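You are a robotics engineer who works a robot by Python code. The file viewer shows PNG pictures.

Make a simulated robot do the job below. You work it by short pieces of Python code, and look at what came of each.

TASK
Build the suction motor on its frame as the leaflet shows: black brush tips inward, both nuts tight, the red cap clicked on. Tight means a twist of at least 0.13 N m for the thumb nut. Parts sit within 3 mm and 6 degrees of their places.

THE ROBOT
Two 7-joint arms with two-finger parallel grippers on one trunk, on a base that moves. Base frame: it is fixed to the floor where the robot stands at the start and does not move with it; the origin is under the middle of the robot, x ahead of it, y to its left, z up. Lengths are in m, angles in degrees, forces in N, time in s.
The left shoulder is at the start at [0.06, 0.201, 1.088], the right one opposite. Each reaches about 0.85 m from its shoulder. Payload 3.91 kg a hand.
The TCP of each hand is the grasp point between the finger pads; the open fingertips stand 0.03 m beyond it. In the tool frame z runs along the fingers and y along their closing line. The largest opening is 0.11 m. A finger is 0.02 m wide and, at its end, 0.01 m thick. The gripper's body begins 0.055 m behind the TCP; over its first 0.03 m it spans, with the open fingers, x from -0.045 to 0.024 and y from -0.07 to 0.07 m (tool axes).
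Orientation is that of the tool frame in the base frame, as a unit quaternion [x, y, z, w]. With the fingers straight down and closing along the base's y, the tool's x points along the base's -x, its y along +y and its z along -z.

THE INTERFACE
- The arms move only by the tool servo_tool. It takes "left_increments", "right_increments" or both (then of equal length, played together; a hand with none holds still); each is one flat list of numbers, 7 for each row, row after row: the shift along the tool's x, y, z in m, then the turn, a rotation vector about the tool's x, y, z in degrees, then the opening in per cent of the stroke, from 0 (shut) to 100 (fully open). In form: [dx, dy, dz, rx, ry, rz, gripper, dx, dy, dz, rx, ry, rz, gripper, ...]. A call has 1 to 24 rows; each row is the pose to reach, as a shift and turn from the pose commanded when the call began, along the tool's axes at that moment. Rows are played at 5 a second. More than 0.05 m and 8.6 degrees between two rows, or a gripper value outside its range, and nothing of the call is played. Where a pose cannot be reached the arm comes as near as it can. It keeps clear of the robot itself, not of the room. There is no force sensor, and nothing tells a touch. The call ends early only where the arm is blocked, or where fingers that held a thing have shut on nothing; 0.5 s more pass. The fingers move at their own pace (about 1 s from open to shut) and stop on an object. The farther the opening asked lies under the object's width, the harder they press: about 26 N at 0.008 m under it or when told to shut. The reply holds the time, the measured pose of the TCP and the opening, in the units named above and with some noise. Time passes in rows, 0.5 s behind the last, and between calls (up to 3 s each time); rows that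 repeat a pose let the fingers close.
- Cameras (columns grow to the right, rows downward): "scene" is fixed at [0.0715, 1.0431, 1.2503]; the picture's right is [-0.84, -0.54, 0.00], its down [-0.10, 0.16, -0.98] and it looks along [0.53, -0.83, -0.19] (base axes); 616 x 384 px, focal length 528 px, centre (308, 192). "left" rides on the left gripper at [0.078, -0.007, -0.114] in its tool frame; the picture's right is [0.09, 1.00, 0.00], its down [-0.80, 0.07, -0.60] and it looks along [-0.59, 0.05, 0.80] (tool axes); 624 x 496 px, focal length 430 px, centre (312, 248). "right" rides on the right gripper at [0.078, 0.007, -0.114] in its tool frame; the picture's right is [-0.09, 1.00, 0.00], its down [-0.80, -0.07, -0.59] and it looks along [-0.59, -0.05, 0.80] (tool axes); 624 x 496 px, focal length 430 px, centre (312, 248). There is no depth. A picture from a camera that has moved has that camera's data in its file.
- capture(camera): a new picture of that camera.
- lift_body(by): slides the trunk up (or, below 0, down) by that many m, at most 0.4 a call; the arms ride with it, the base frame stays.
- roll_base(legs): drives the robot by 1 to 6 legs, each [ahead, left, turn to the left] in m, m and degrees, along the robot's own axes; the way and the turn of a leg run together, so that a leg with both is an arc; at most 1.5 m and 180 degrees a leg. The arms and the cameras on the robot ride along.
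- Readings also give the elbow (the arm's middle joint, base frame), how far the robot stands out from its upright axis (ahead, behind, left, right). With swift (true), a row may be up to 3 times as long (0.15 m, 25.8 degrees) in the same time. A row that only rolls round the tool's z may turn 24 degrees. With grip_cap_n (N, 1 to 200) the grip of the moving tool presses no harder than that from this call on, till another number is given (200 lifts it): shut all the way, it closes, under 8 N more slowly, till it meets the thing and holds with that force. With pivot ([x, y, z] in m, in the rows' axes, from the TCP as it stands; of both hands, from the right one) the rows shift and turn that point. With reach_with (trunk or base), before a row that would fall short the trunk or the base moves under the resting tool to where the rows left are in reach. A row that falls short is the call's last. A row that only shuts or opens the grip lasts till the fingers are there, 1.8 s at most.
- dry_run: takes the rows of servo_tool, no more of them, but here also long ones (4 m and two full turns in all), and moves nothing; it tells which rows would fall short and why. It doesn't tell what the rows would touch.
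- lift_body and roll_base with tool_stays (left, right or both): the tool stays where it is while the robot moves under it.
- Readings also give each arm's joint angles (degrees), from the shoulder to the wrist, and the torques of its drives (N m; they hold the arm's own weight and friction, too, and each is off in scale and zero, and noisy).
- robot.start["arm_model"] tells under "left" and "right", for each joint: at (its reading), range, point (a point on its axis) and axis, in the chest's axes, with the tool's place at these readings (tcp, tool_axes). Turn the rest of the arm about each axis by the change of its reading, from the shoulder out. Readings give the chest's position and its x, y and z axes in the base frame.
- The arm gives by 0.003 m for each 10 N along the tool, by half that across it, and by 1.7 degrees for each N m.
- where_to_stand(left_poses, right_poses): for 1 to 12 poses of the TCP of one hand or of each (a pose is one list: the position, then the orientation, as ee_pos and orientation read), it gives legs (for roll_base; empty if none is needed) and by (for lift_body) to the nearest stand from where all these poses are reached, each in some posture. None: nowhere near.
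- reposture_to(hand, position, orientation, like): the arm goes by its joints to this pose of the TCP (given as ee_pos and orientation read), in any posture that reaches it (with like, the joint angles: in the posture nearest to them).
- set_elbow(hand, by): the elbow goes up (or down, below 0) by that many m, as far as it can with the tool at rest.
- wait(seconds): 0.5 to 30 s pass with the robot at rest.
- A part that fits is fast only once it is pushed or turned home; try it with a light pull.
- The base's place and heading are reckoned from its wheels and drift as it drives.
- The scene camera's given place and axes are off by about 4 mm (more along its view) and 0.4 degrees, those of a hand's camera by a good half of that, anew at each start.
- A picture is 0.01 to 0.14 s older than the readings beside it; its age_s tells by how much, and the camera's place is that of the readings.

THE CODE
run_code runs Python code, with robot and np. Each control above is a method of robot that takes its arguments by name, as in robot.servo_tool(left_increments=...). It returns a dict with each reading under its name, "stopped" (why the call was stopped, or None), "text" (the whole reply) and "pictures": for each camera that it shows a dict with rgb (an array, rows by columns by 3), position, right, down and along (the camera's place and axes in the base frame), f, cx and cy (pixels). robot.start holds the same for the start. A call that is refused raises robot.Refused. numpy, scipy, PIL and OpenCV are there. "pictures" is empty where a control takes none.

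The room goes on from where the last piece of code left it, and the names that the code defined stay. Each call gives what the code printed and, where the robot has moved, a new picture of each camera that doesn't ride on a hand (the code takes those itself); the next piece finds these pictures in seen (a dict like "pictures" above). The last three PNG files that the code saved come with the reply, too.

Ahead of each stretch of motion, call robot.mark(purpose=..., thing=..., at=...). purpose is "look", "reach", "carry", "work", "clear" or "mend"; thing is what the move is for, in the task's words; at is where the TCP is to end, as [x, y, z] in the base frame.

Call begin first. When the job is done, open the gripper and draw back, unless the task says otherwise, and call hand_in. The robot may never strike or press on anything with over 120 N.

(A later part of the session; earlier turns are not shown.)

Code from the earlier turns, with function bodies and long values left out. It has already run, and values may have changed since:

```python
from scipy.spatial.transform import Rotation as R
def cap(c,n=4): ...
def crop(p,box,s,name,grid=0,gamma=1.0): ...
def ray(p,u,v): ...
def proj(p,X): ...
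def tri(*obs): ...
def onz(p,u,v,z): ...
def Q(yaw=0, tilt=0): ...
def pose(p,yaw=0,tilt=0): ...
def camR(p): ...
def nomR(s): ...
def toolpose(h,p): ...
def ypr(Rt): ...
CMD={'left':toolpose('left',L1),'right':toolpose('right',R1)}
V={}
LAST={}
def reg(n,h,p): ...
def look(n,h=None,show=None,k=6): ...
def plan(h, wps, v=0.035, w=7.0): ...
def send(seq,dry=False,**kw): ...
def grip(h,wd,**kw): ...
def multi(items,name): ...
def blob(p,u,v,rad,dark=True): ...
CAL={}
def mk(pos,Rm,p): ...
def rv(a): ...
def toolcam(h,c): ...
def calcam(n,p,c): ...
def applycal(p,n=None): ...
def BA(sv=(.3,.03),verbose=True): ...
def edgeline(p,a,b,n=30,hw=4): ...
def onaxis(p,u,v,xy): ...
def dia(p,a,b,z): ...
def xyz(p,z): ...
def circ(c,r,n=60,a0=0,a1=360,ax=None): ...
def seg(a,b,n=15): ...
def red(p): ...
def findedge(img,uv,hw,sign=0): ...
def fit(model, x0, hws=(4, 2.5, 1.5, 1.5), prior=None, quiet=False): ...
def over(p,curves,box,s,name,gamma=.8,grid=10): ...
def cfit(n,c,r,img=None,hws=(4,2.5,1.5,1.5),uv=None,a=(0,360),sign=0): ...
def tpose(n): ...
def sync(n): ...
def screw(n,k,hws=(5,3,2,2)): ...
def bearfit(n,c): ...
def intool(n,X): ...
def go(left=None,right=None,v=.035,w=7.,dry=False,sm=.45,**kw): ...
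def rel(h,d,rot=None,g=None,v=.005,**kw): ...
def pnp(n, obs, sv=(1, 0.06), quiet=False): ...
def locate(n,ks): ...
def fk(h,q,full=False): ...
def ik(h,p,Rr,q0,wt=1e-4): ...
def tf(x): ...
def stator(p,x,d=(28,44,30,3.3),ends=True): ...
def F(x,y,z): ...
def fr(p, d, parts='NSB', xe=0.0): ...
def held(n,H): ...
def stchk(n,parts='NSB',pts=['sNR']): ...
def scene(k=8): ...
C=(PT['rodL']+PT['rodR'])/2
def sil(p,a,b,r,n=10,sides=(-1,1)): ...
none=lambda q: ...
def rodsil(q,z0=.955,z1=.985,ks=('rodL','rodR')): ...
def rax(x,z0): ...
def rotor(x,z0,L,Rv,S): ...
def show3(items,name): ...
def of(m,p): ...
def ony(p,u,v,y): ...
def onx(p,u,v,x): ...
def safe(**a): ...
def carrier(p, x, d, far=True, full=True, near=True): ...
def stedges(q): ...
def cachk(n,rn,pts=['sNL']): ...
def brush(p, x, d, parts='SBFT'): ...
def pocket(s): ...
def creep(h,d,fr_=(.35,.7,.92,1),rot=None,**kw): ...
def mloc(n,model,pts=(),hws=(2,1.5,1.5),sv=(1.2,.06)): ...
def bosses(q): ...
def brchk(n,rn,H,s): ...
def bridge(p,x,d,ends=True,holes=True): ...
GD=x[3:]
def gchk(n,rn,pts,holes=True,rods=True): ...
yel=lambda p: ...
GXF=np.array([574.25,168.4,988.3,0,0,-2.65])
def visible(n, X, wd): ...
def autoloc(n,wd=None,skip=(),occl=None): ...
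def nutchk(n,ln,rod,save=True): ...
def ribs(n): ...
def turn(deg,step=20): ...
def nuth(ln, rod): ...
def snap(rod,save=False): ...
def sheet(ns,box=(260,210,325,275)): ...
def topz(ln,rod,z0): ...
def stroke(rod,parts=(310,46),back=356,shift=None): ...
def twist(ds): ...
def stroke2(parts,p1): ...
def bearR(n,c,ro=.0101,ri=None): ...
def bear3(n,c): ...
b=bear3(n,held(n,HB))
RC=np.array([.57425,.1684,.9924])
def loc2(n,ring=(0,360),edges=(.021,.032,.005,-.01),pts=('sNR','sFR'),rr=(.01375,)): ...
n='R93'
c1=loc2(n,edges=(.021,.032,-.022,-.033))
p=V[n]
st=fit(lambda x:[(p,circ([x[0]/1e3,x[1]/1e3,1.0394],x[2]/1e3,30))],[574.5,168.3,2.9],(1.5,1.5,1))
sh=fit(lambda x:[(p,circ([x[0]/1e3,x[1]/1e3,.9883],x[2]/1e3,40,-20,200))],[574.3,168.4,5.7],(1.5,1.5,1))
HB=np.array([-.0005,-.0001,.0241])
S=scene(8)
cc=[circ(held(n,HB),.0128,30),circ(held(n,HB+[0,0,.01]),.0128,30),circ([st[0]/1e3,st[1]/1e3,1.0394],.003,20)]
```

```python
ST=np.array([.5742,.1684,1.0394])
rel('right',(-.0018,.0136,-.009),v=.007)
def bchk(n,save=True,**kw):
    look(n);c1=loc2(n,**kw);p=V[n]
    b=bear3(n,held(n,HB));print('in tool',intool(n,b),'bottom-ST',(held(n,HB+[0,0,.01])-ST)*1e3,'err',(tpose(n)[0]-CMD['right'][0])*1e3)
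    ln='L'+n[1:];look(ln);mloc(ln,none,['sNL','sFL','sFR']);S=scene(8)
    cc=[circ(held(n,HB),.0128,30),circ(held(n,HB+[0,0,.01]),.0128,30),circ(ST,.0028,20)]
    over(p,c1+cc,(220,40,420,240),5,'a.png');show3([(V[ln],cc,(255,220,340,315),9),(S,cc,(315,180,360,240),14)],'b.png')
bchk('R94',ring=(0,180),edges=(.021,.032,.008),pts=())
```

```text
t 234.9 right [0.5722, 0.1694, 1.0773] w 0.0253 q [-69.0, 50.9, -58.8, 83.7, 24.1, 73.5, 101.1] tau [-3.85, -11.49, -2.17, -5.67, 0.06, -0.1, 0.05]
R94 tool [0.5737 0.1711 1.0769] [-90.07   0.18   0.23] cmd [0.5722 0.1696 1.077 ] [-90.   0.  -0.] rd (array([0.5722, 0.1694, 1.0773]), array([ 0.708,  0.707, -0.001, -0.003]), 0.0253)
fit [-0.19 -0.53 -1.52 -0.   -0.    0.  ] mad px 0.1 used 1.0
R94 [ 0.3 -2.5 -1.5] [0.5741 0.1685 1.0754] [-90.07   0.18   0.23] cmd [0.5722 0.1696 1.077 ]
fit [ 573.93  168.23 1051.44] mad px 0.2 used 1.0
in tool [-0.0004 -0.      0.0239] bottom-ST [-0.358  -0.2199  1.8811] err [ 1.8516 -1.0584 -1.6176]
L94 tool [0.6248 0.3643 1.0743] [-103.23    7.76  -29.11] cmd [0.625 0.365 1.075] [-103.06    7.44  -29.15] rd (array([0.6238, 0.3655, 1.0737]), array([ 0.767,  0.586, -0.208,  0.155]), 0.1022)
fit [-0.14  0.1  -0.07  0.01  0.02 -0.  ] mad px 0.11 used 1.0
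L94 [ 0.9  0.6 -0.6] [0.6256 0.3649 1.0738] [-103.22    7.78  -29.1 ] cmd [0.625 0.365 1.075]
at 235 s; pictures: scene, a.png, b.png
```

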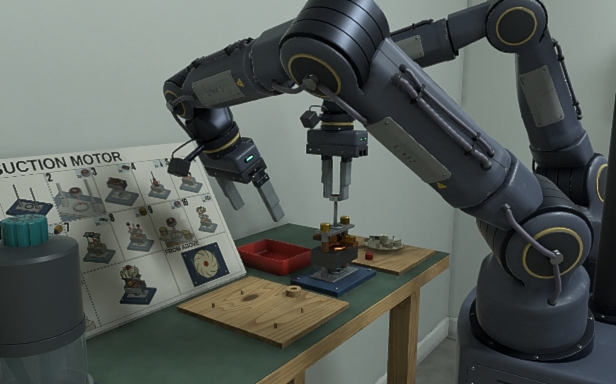

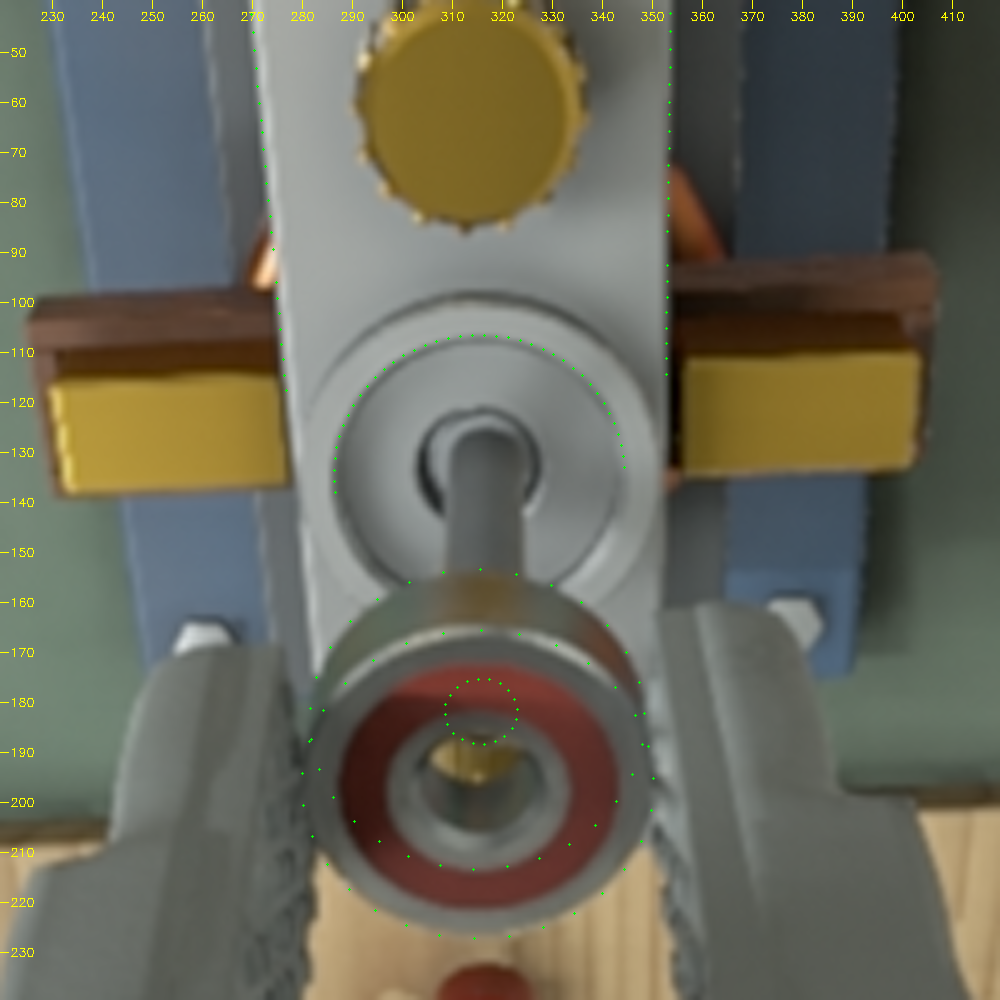

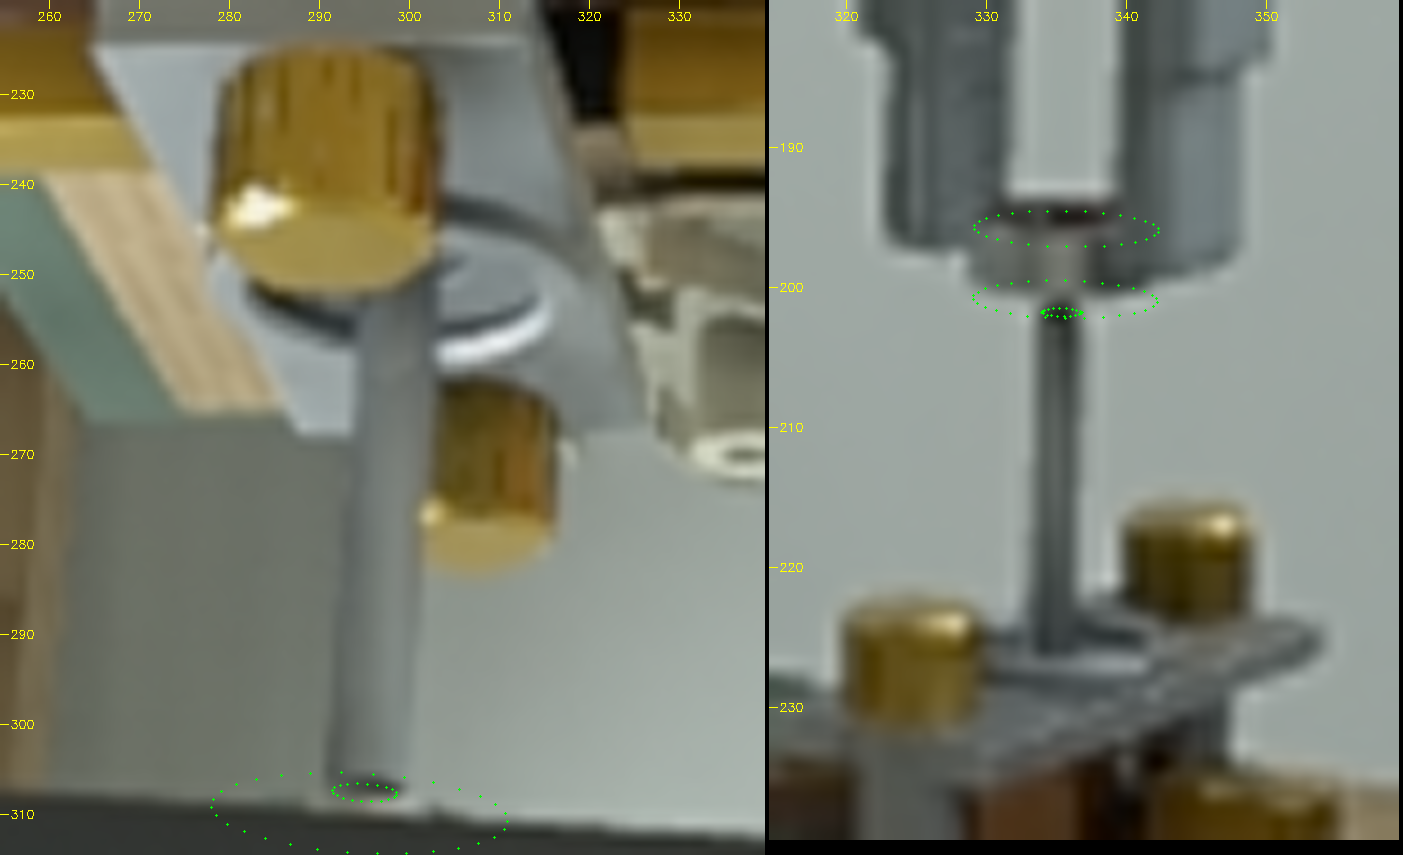

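```python
p0,R0=CMD['right']
send({'right':[(p0+np.array(d),R0,0) for d in[(.0001,-.0005,-.002),(.0002,-.0006,-.004),(.0002,-.0006,-.0065),(.0002,-.0006,-.010),(.0002,-.0006,-.014),(.0002,-.0006,-.016)]]})
bchk('R95',ring=(0,180),edges=(.021,.032,.008),pts=())
```

```text
t 236.4 right [0.5725, 0.1686, 1.0637] w 0.0253 q [-69.0, 52.3, -59.2, 85.4, 25.7, 71.5, 99.7] tau [-3.9, -12.3, -2.32, -5.54, 0.1, -0.09, 0.01]
R95 tool [0.5737 0.1694 1.0617] [-90.03   0.11   0.08] cmd [0.5724 0.169  1.061 ] [-90.   0.  -0.] rd (array([0.5725, 0.1686, 1.0637]), array([ 0.708,  0.707, -0.001, -0.003]), 0.0253)
fit [-0.1  -0.06 -0.26 -0.   -0.   -0.  ] mad px 0.1 used 1.0
R95 [-0.1 -1.6 -1.3] [0.5736 0.1678 1.0604] [-90.03   0.11   0.08] cmd [0.5724 0.169  1.061 ]
fit [ 573.55  167.51 1036.62] mad px 0.25 used 1.0
in tool [-0.0003 -0.      0.0238] bottom-ST [ -0.7192  -1.0438 -13.0606] err [ 1.2444 -1.1919 -0.5602]
L95 tool [0.6249 0.3642 1.0743] [-103.23    7.76  -29.1 ] cmd [0.625 0.365 1.075] [-103.06    7.44  -29.15] rd (array([0.6239, 0.3655, 1.0737]), array([ 0.767,  0.586, -0.208,  0.155]), 0.1022)
fit [-0.22  0.06 -0.11  0.01  0.02 -0.  ] mad px 0.1 used 1.0
L95 [ 0.8  0.6 -0.6] [0.6257 0.3648 1.0737] [-103.22    7.78  -29.09] cmd [0.625 0.365 1.075]
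at 236 s; pictures: scene, a.png, b.png
```

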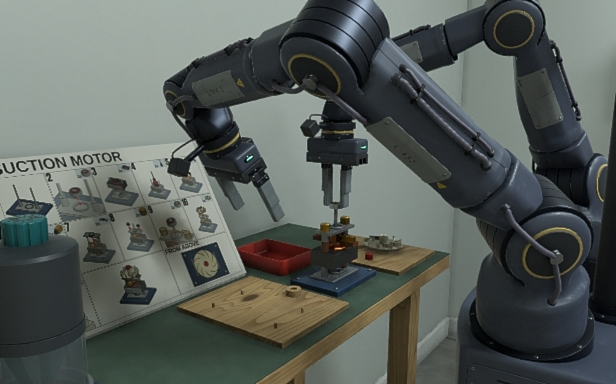

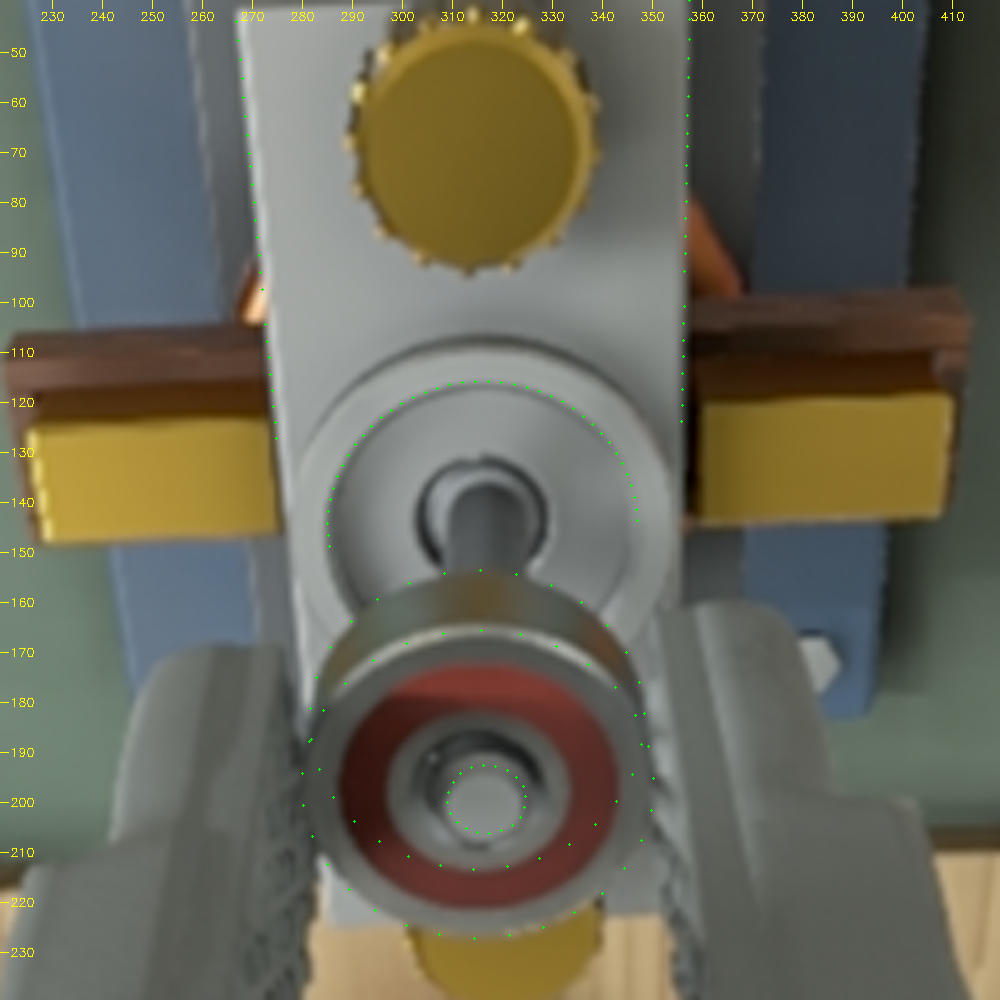

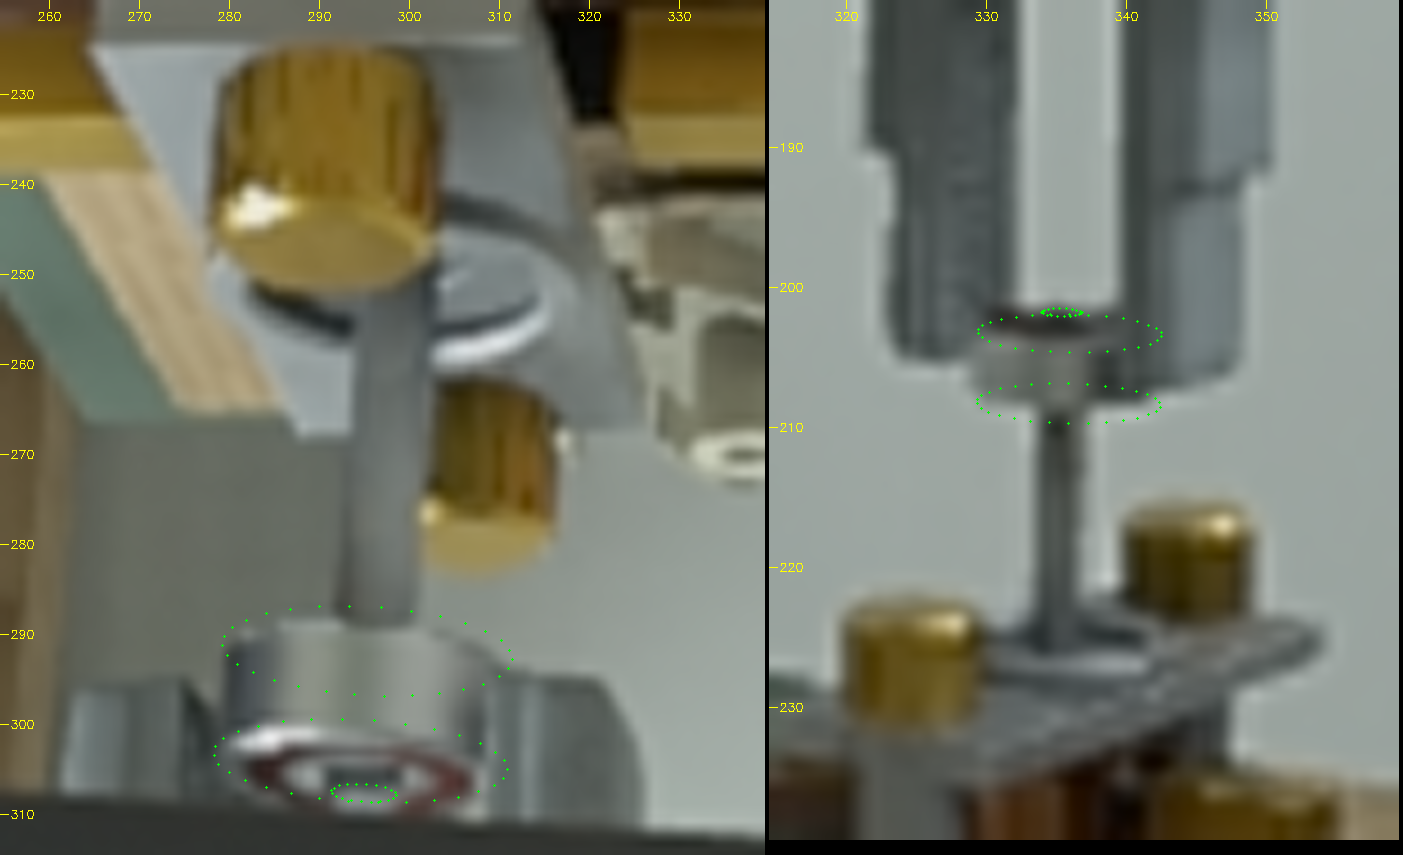

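```python
p0,R0=CMD['right']
send({'right':[(p0+np.array([.0004*min(1,d/.01),0,-d]),R0,0) for d in(.005,.014,.023,.030,.034,.0365,.0382,.0392,.0396)]})
bchk('R96',ring=None,edges=(.021,.032),pts=())
```

```text
t 238.3 right [0.5733, 0.1695, 1.0228] w 0.0253 q [-67.3, 54.9, -56.9, 88.7, 27.6, 65.7, 98.4] tau [-3.77, -11.11, -1.95, -5.29, 0.26, -0.21, 0.02]
R96 tool [0.5749 0.1679 1.0229] [-90.03   0.1    0.02] cmd [0.5728 0.169  1.0214] [-90.   0.  -0.] rd (array([0.5733, 0.1695, 1.0228]), array([ 0.708,  0.707, -0.001, -0.002]), 0.0253)
fit [-0.13  0.01  0.65  0.    0.    0.  ] mad px 0.1 used 0.97
R96 [-0.6  3.  -0.4] [0.5742 0.171  1.0225] [-90.03   0.1    0.02] cmd [0.5728 0.169  1.0214]
fit [574.18 170.55 998.48] mad px 0.29 used 0.93
in tool [-0.0004 -0.      0.024 ] bottom-ST [ -0.1224   2.0633 -50.9663] err [1.4354 1.9506 1.1336]
L96 tool [0.6246 0.3641 1.0746] [-103.24    7.75  -29.1 ] cmd [0.625 0.365 1.075] [-103.06    7.44  -29.15] rd (array([0.6236, 0.3654, 1.0739]), array([ 0.767,  0.586, -0.207,  0.156]), 0.1022)
fit [0.23 0.77 0.44 0.01 0.02 0.  ] mad px 0.1 used 1.0
L96 [ 0.7  0.8 -0.6] [0.6253 0.3649 1.074 ] [-103.23    7.76  -29.09] cmd [0.625 0.365 1.075]
at 238 s; pictures: scene, a.png, b.png
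```

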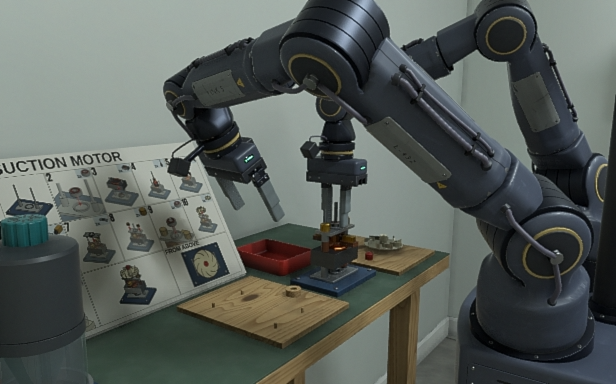

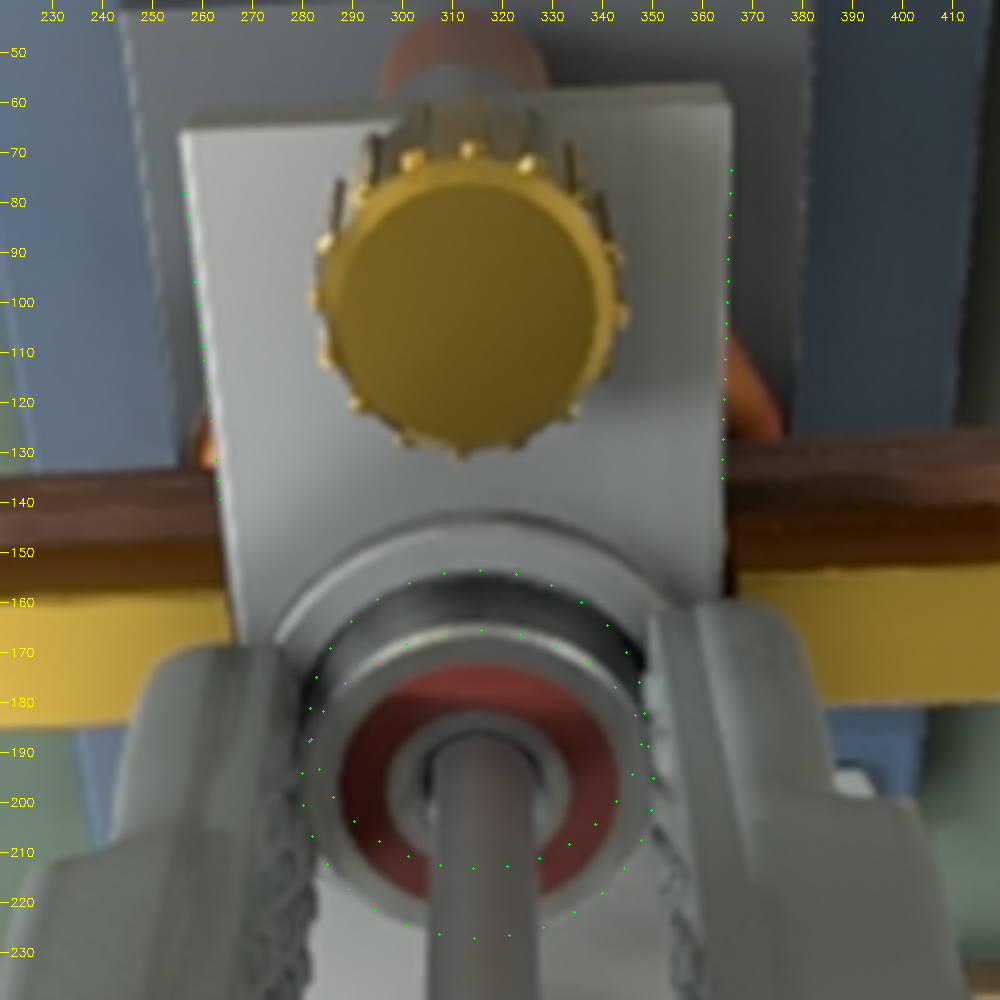

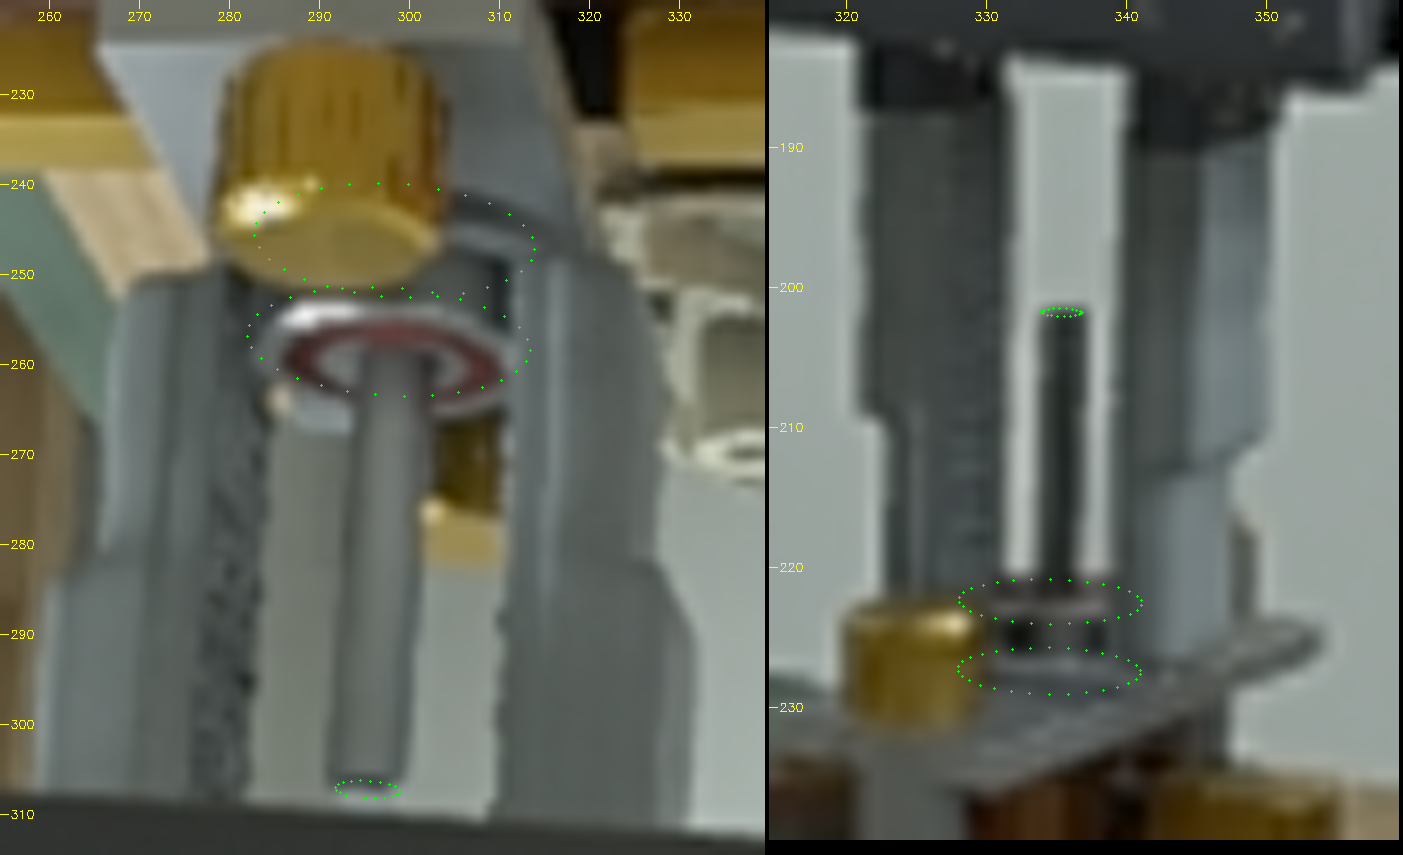

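```python
def bz(ln):
    q=V[ln];im=red(q)
    x=fit(lambda x:[(q,circ([x[0]/1e3,.1684,x[1]/1e3],.0103,30,-40,200),im),(q,circ([x[0]/1e3,.1684,x[1]/1e3],.0065,30,-20,180),im)],[574.3,999.3],(1.5,1.5,1))
    T=tf(GXF);a,b=GD[:2]/1e3
    cs=[circ([x[0]/1e3,.1684,x[1]/1e3],r,30) for r in(.0103,.0128)]+[circ(RC,.0175,50),circ(xyz(RC,.9883),.0175,50),T(seg([-a,b,0],[a,b,0],15)),T(seg([-a,-b,0],[-a,b,0],25))]
    over(q,cs,(262,215,332,285),13,'a.png');return x
bz('L96')
```

```text
fit [ 574.09 1000.14] mad px 0.38 used 0.97
at 238 s; pictures: a.png
```

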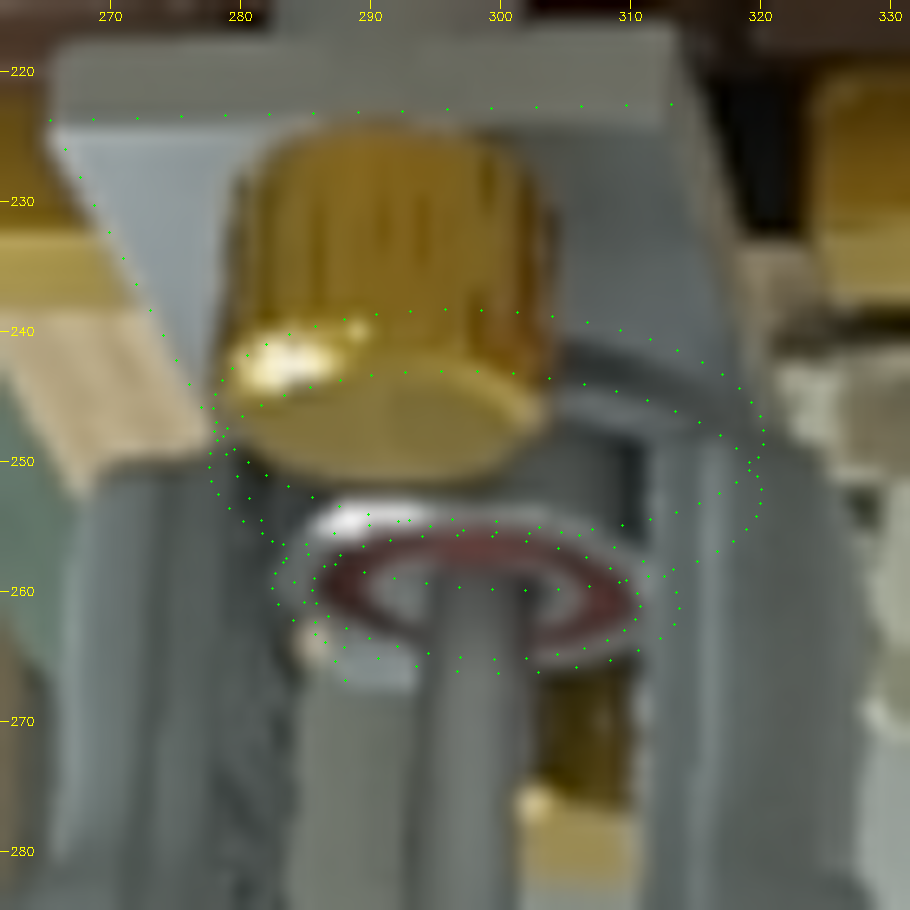

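```python
robot.mark(purpose='clear',thing='second bearing',at=[.5728,.169,1.055])
grip('right',.035)
robot.mark(purpose='reach',thing='fan',at=[.5753,-.0618,.940])
safe(right=[((.5728,.167,1.058),None,.035,.025),((.574,.11,1.062),None,.035),((.575,-.05,1.005),None,.028),((.575,-.0622,.965),None,.028,.02)])
look('R97',show='b.png');look('L97');mloc('L97',none,['sNL','sFL','sFR']);bz('L97')
```

```text
t 239.1 right [0.5719, 0.1698, 1.0237] w 0.035 q [-67.4, 54.9, -56.9, 88.6, 27.5, 65.7, 98.5] tau [-3.72, -10.99, -1.86, -4.43, 0.21, -0.32, 0.04]
every row is in reach
t 242.1 right [0.5723, -0.0626, 0.9667] w 0.0281 q [-44.3, 43.1, -59.7, 104.6, 21.4, 49.5, 69.7] tau [-4.28, -9.91, -1.69, -4.87, -0.02, 0.1, 0.02]
R97 tool [ 0.5748 -0.0627  0.9664] [-90.01  -0.06  -0.06] cmd [ 0.575  -0.0622  0.965 ] [-90.   0.  -0.] rd (array([ 0.5723, -0.0626,  0.9667]), array([ 0.707,  0.707, -0.001,  0.001]), 0.0281)
L97 tool [0.6248 0.364  1.0745] [-103.23    7.76  -29.09] cmd [0.625 0.365 1.075] [-103.06    7.44  -29.15] rd (array([0.6238, 0.3652, 1.0738]), array([ 0.767,  0.586, -0.208,  0.155]), 0.1022)
fit [-0.16  0.65  0.4   0.01  0.03 -0.  ] mad px 0.11 used 1.0
L97 [ 0.8  0.7 -0.6] [0.6256 0.3646 1.0739] [-103.22    7.78  -29.08] cmd [0.625 0.365 1.075]
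fit [574.15 999.52] mad px 0.39 used 1.0
at 242 s; pictures: scene, b.png, a.png
```

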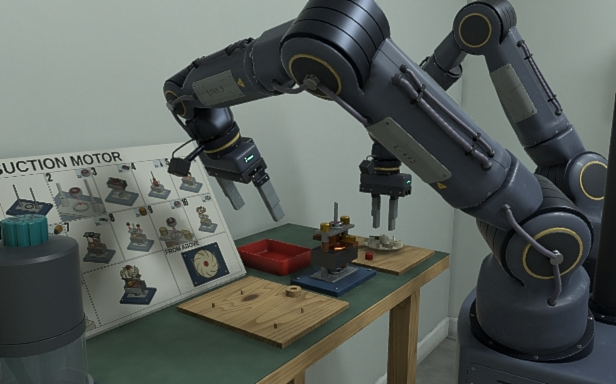

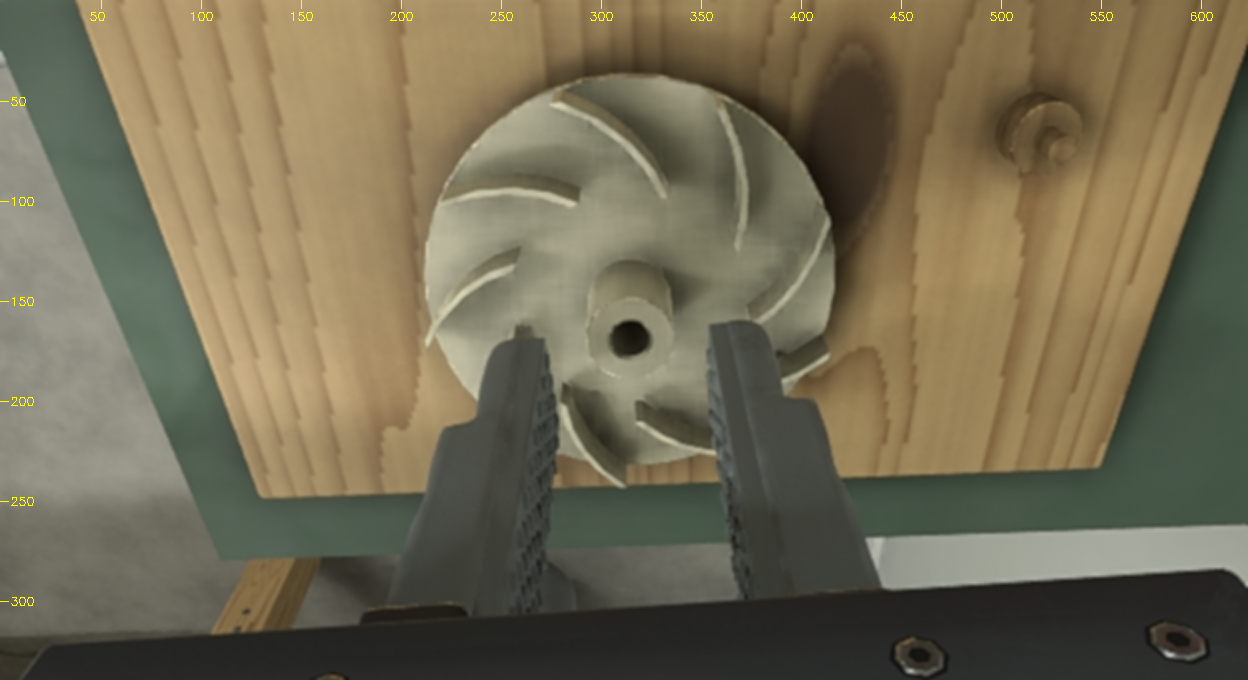

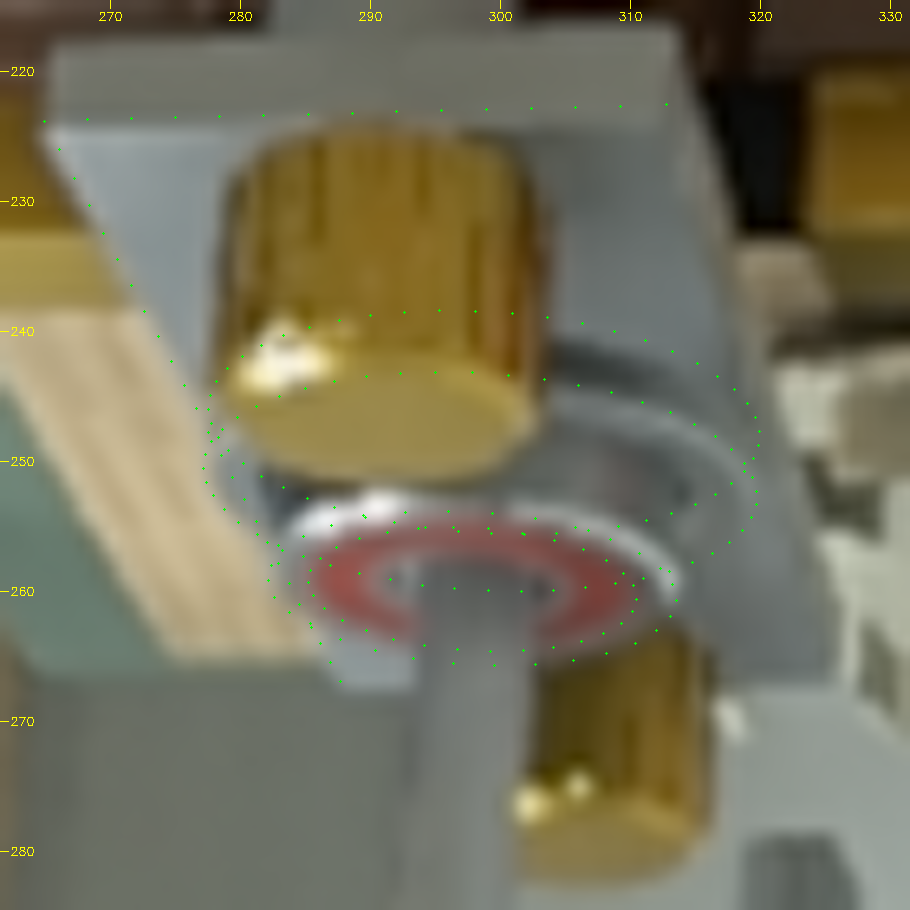

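```python
p=V['R97']
u97=cfit('R97',(0,0,.921),.0043,uv=(315,168.5));u91=cfit('R91',(0,0,.921),.0043,uv=(22,209));u90=cfit('R90',(0,0,.921),.0043,uv=(70,165))
print(u97,u91,u90)
multi([(V['R97'],(205,30,425,250),4,20,1.),(V['L97'],(305,232,385,285),7,10,1.)],'a.png')
S=scene(10);multi([(S,(352,225,412,270),12,10,.9),(V['R90'],(0,10,215,255),3,20,1.)],'b.png')
```

```text
fit [574.73 -62.15   4.  ] mad px 0.21 used 1.0
fit [575.41 -61.22   4.37] mad px 0.14 used 0.85
fit [575.04 -61.41   3.88] mad px 0.19 used 0.79
(np.float64(314.39), np.float64(168.97)) (np.float64(21.66), np.float64(210.57)) (np.float64(70.44), np.float64(165.31))
at 242 s; pictures: a.png, b.png
```

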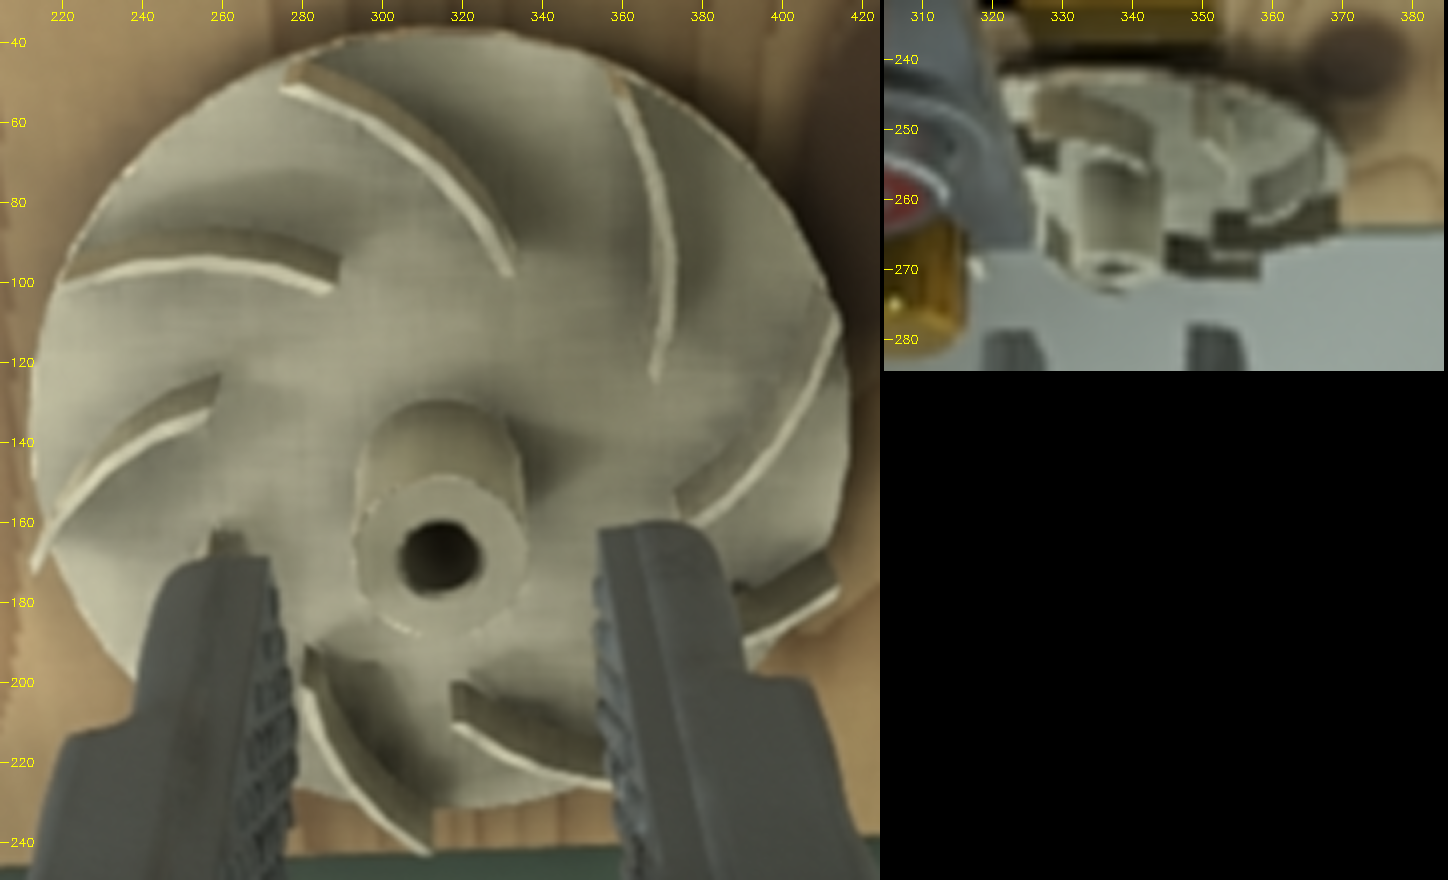

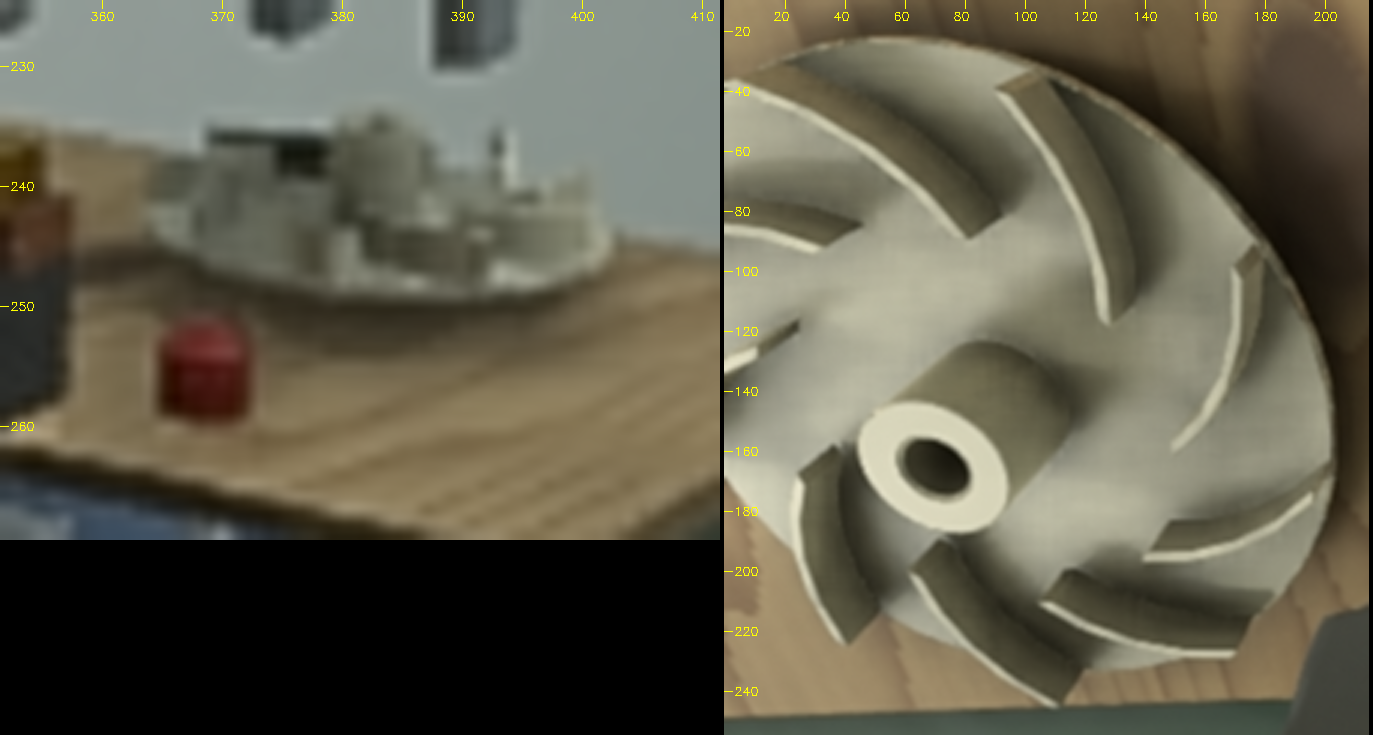

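```python
A,B_,Cq=V['R97'],V['R90'],V['R91']
H,e=tri((A,*u97),(B_,*u90),(Cq,*u91));print('hub',H,e)
for nm,a,b in[('blade in top',(331.5,97.5),(81,88)),('blade in top2',(368.3,124.5),(127,117)),('blade in top3',(318,210),(63,200.5)),('blade out top',(312,243),(111,245)),('blade in bottom',(289,94),(45.5,84.5))]:
    X,e=tri((A,*a),(B_,*b));print(nm,X,e,'r',np.hypot(*(X-H)[:2]).round(4))
d=fit(lambda x:[(A,circ([x[0]/1e3,x[1]/1e3,x[2]/1e3],x[3]/1e3,60,-20,200)),(B_,circ([x[0]/1e3,x[1]/1e3,x[2]/1e3],x[3]/1e3,60,-70,90))],[574.8,-62,900,45],(6,4,2,1.5))
print(intool('R97',H))
cs=[circ(H,.009),circ(H,.0042),circ(d[:3]/1e3,d[3]/1e3,90),circ(xyz(H,d[2]/1e3),.009),circ(xyz(H,.8887),.009)]
show3([(A,cs,(205,30,425,250),3),(S,cs,(352,225,412,270),10)],'a.png')
```

```text
hub [ 0.5747 -0.0619  0.9204] [array([-0.1, -1.3]), array([0.4, 0.5]), array([-0.1,  1. ])]
blade in top [ 0.5836 -0.0378  0.909 ] [array([ 0. , -0.9]), array([0.1, 1. ])] r 0.0257
blade in top2 [ 0.5976 -0.049   0.9113] [array([ 0.1, -1.2]), array([0.1, 1.3])] r 0.0263
blade in top3 [ 0.5754 -0.0703  0.9356] [array([ 0.2, -5.1]), array([0. , 5.5])] r 0.0084
blade out top [ 0.5699 -0.1058  0.9106] [array([-0. , -0.7]), array([0. , 0.7])] r 0.0441
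blade in bottom [ 0.5667 -0.0372  0.9016] [array([ 0. , -0.9]), array([0.2, 1. ])] r 0.026
fit [574.93 -61.66 901.25  44.56] mad px 0.25 used 0.76
[ 0.0009 -0.0002  0.046 ]
at 242 s; pictures: a.png
```

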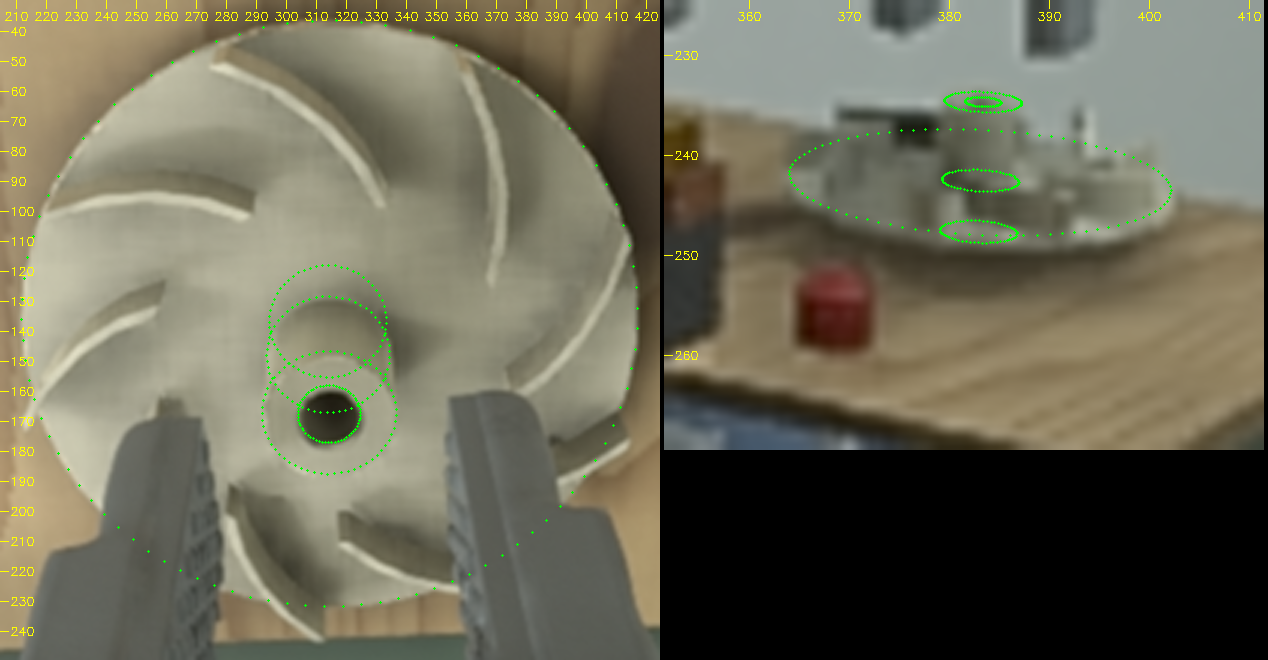

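```python
robot.mark(purpose='reach',thing='fan',at=[.5748,-.0618,.937])
safe(right=[((.5748,-.0619,.936),Q(-90,0),.025,.013)])
look('R98');n='R98';p=V[n]
u=cfit(n,[.5747,-.0619,.9204],.0042);X=onz(p,*u,.9204);print(u,intool(n,X))
d=fit(lambda x:[(p,circ([x[0]/1e3,x[1]/1e3,x[2]/1e3],.04456,60,-10,190)),(p,circ([x[0]/1e3,x[1]/1e3,x[2]/1e3],.04456,8,272,285))],[574.8,-62,901],(6,4,2,1.5));print(intool(n,d/1e3))
over(p,[circ(X,.0042,20),circ(d/1e3,.04456,90)],(170,20,460,290),4,'a.png')
```

```text
every row is in reach
t 243.6 right [0.5741, -0.0617, 0.9369] w 0.025 q [-40.7, 45.9, -56.3, 105.6, 23.8, 45.1, 68.0] tau [-4.0, -9.88, -1.25, -4.57, 0.13, -0.09, 0.0]
R98 tool [ 0.5751 -0.0601  0.9364] [-90.05   0.15  -0.12] cmd [ 0.5748 -0.0619  0.936 ] [-90.   0.  -0.] rd (array([ 0.5741, -0.0617,  0.9369]), array([ 0.707,  0.707, -0.001,  0.001]), 0.025)
fit [574.12 -60.57   4.3 ] mad px 0.27 used 0.81
(np.float64(312.76), np.float64(209.49)) [-0.0004 -0.001   0.016 ]
fit [574.22 -59.58 900.78] mad px 0.19 used 0.99
[ 0.0006 -0.0008  0.0356]
at 244 s; pictures: scene, a.png
```

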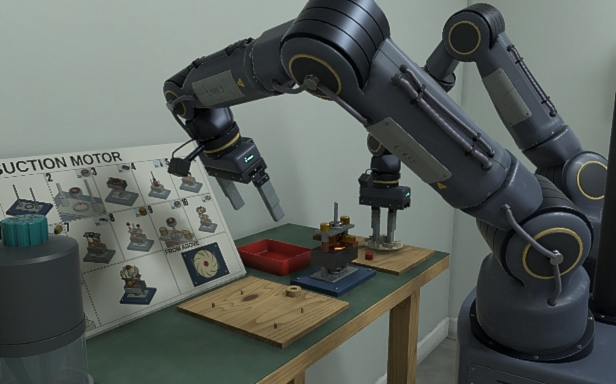

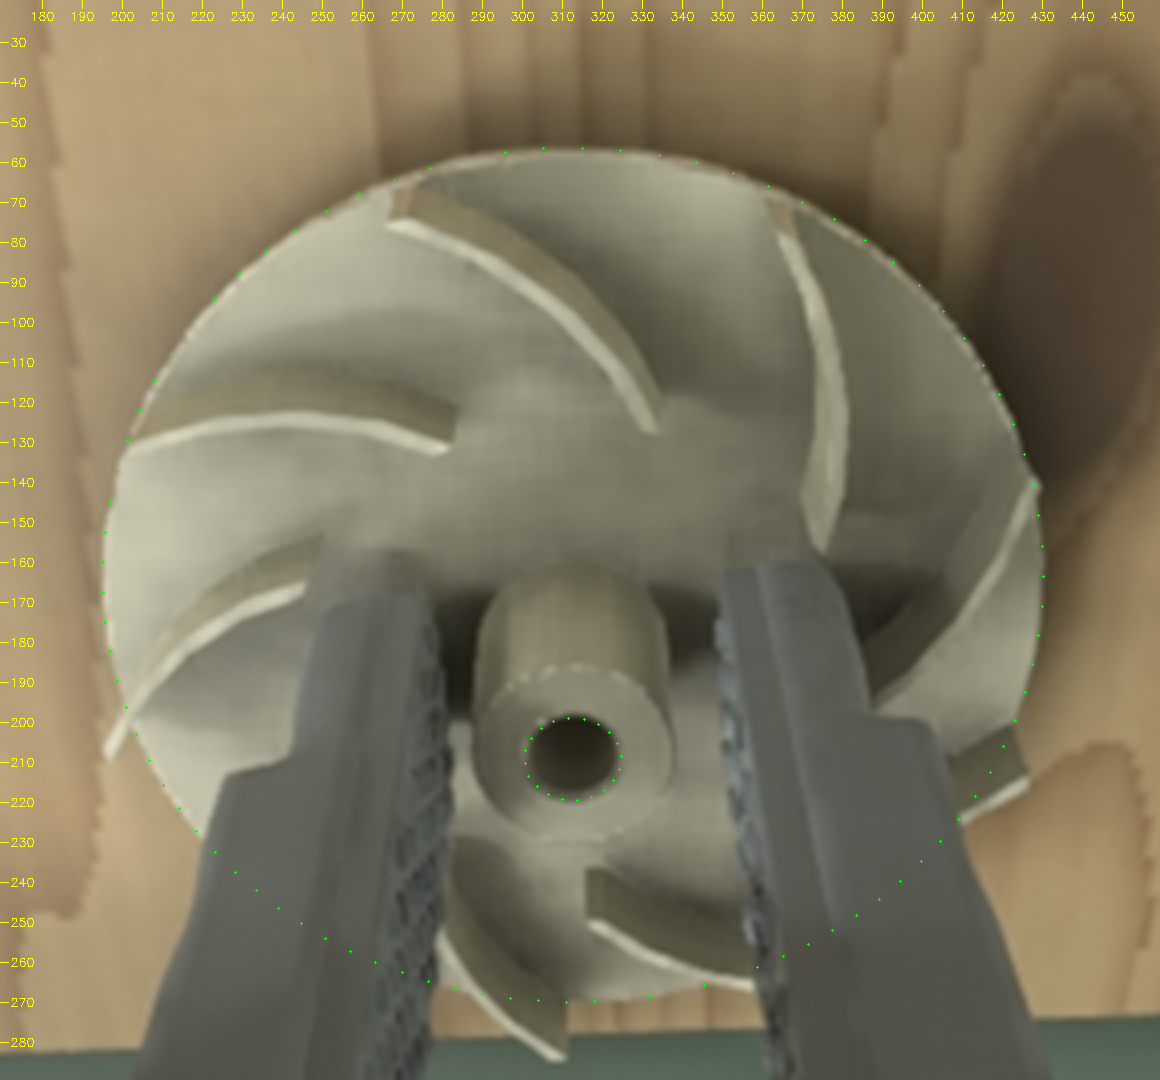

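```python
p0,R0=CMD['right']
send({'right':[(p0+[-.0006,0,0],R0,0)]*3},grip_cap_n=18)
assert .014<LAST['right_width']<.0195
def fanfit(n):
    p=V[n];t,Rt=tpose(n)
    def cir(c,r,k,a=(0,360),tilt=(0,0)):
        th=np.radians(np.linspace(*a,k,endpoint=False));P=np.c_[r*np.cos(th),r*np.sin(th),np.zeros(k)]
        return t+Rt.apply(np.array(c)+R.from_euler('xy',tilt,degrees=True).apply(P))
    h=fit(lambda x:[(p,cir([x[0]/1e3,x[1]/1e3,.016],x[2]/1e3,30))],[-.3,-.1,4.2],(4,2.5,1.5))
    d=fit(lambda x:[(p,cir(x/1e3,.04456,60,(-100,100))),(p,cir(x/1e3,.04456,8,(165,178)))],[.6,0,35.6],(6,4,2,1.5))
    return h,d
look('R99');print(fanfit('R99'))
robot.mark(purpose='carry',thing='fan',at=[.5742,.1684,1.047])
safe(right=[((.5742,-.0619,.975),None,None,.02),((.574,.055,1.098),None,None),((.5735,.145,1.108),None,None,.025),((.5725,.1688,1.095),None,None,.009)])
look('R100');look('L100');print(fanfit('R100'));crop(V['R100'],(0,0,624,340),2,'a.png',50)
S=scene(10);multi([(V['L100'],(230,230,370,320),5,10,.8),(S,(305,165,365,235),10,10,.9)],'b.png')
```

```text
t 245.1 right [0.5744, -0.0611, 0.9376] w 0.0169 q [-40.8, 45.7, -56.2, 105.8, 23.9, 44.9, 68.0] tau [-4.23, -10.05, -1.4, -4.3, 0.12, -0.07, 0.0]
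R99 tool [ 0.5753 -0.0615  0.9365] [-89.97  -0.07  -0.06] cmd [ 0.5742 -0.0619  0.936 ] [-90.   0.  -0.] rd (array([ 0.5744, -0.0611,  0.9376]), array([0.707, 0.707, 0.001, 0.001]), 0.0169)
fit [-0.42 -0.17  4.33] mad px 0.12 used 0.87
fit [ 0.45 -0.06 35.98] mad px 0.2 used 0.99
(array([-0.4177, -0.1709,  4.3349]), array([ 0.4462, -0.0646, 35.9822]))
every row is in reach
t 248.8 right [0.5724, 0.1703, 1.0973] w 0.0169 q [-70.3, 50.6, -61.2, 81.7, 24.4, 76.9, 101.1] tau [-3.01, -11.09, -2.07, -6.29, 0.09, 0.09, -0.01]
R100 tool [0.5732 0.1697 1.0963] [-90.08   0.16   0.05] cmd [0.5725 0.1688 1.095 ] [-90.   0.  -0.] rd (array([0.5724, 0.1703, 1.0973]), array([ 0.707,  0.707,  0.001, -0.002]), 0.0169)
L100 tool [0.6248 0.3643 1.0744] [-103.23    7.76  -29.11] cmd [0.625 0.365 1.075] [-103.06    7.44  -29.15] rd (array([0.6238, 0.3656, 1.0738]), array([ 0.767,  0.586, -0.208,  0.155]), 0.1022)
fit [-0.36 -0.31  4.3 ] mad px 0.23 used 0.93
fit [ 0.47 -0.15 35.95] mad px 0.21 used 0.97
(array([-0.3638, -0.3083,  4.3021]), array([ 0.4731, -0.1476, 35.9501]))
at 249 s; pictures: scene, a.png, b.png
```

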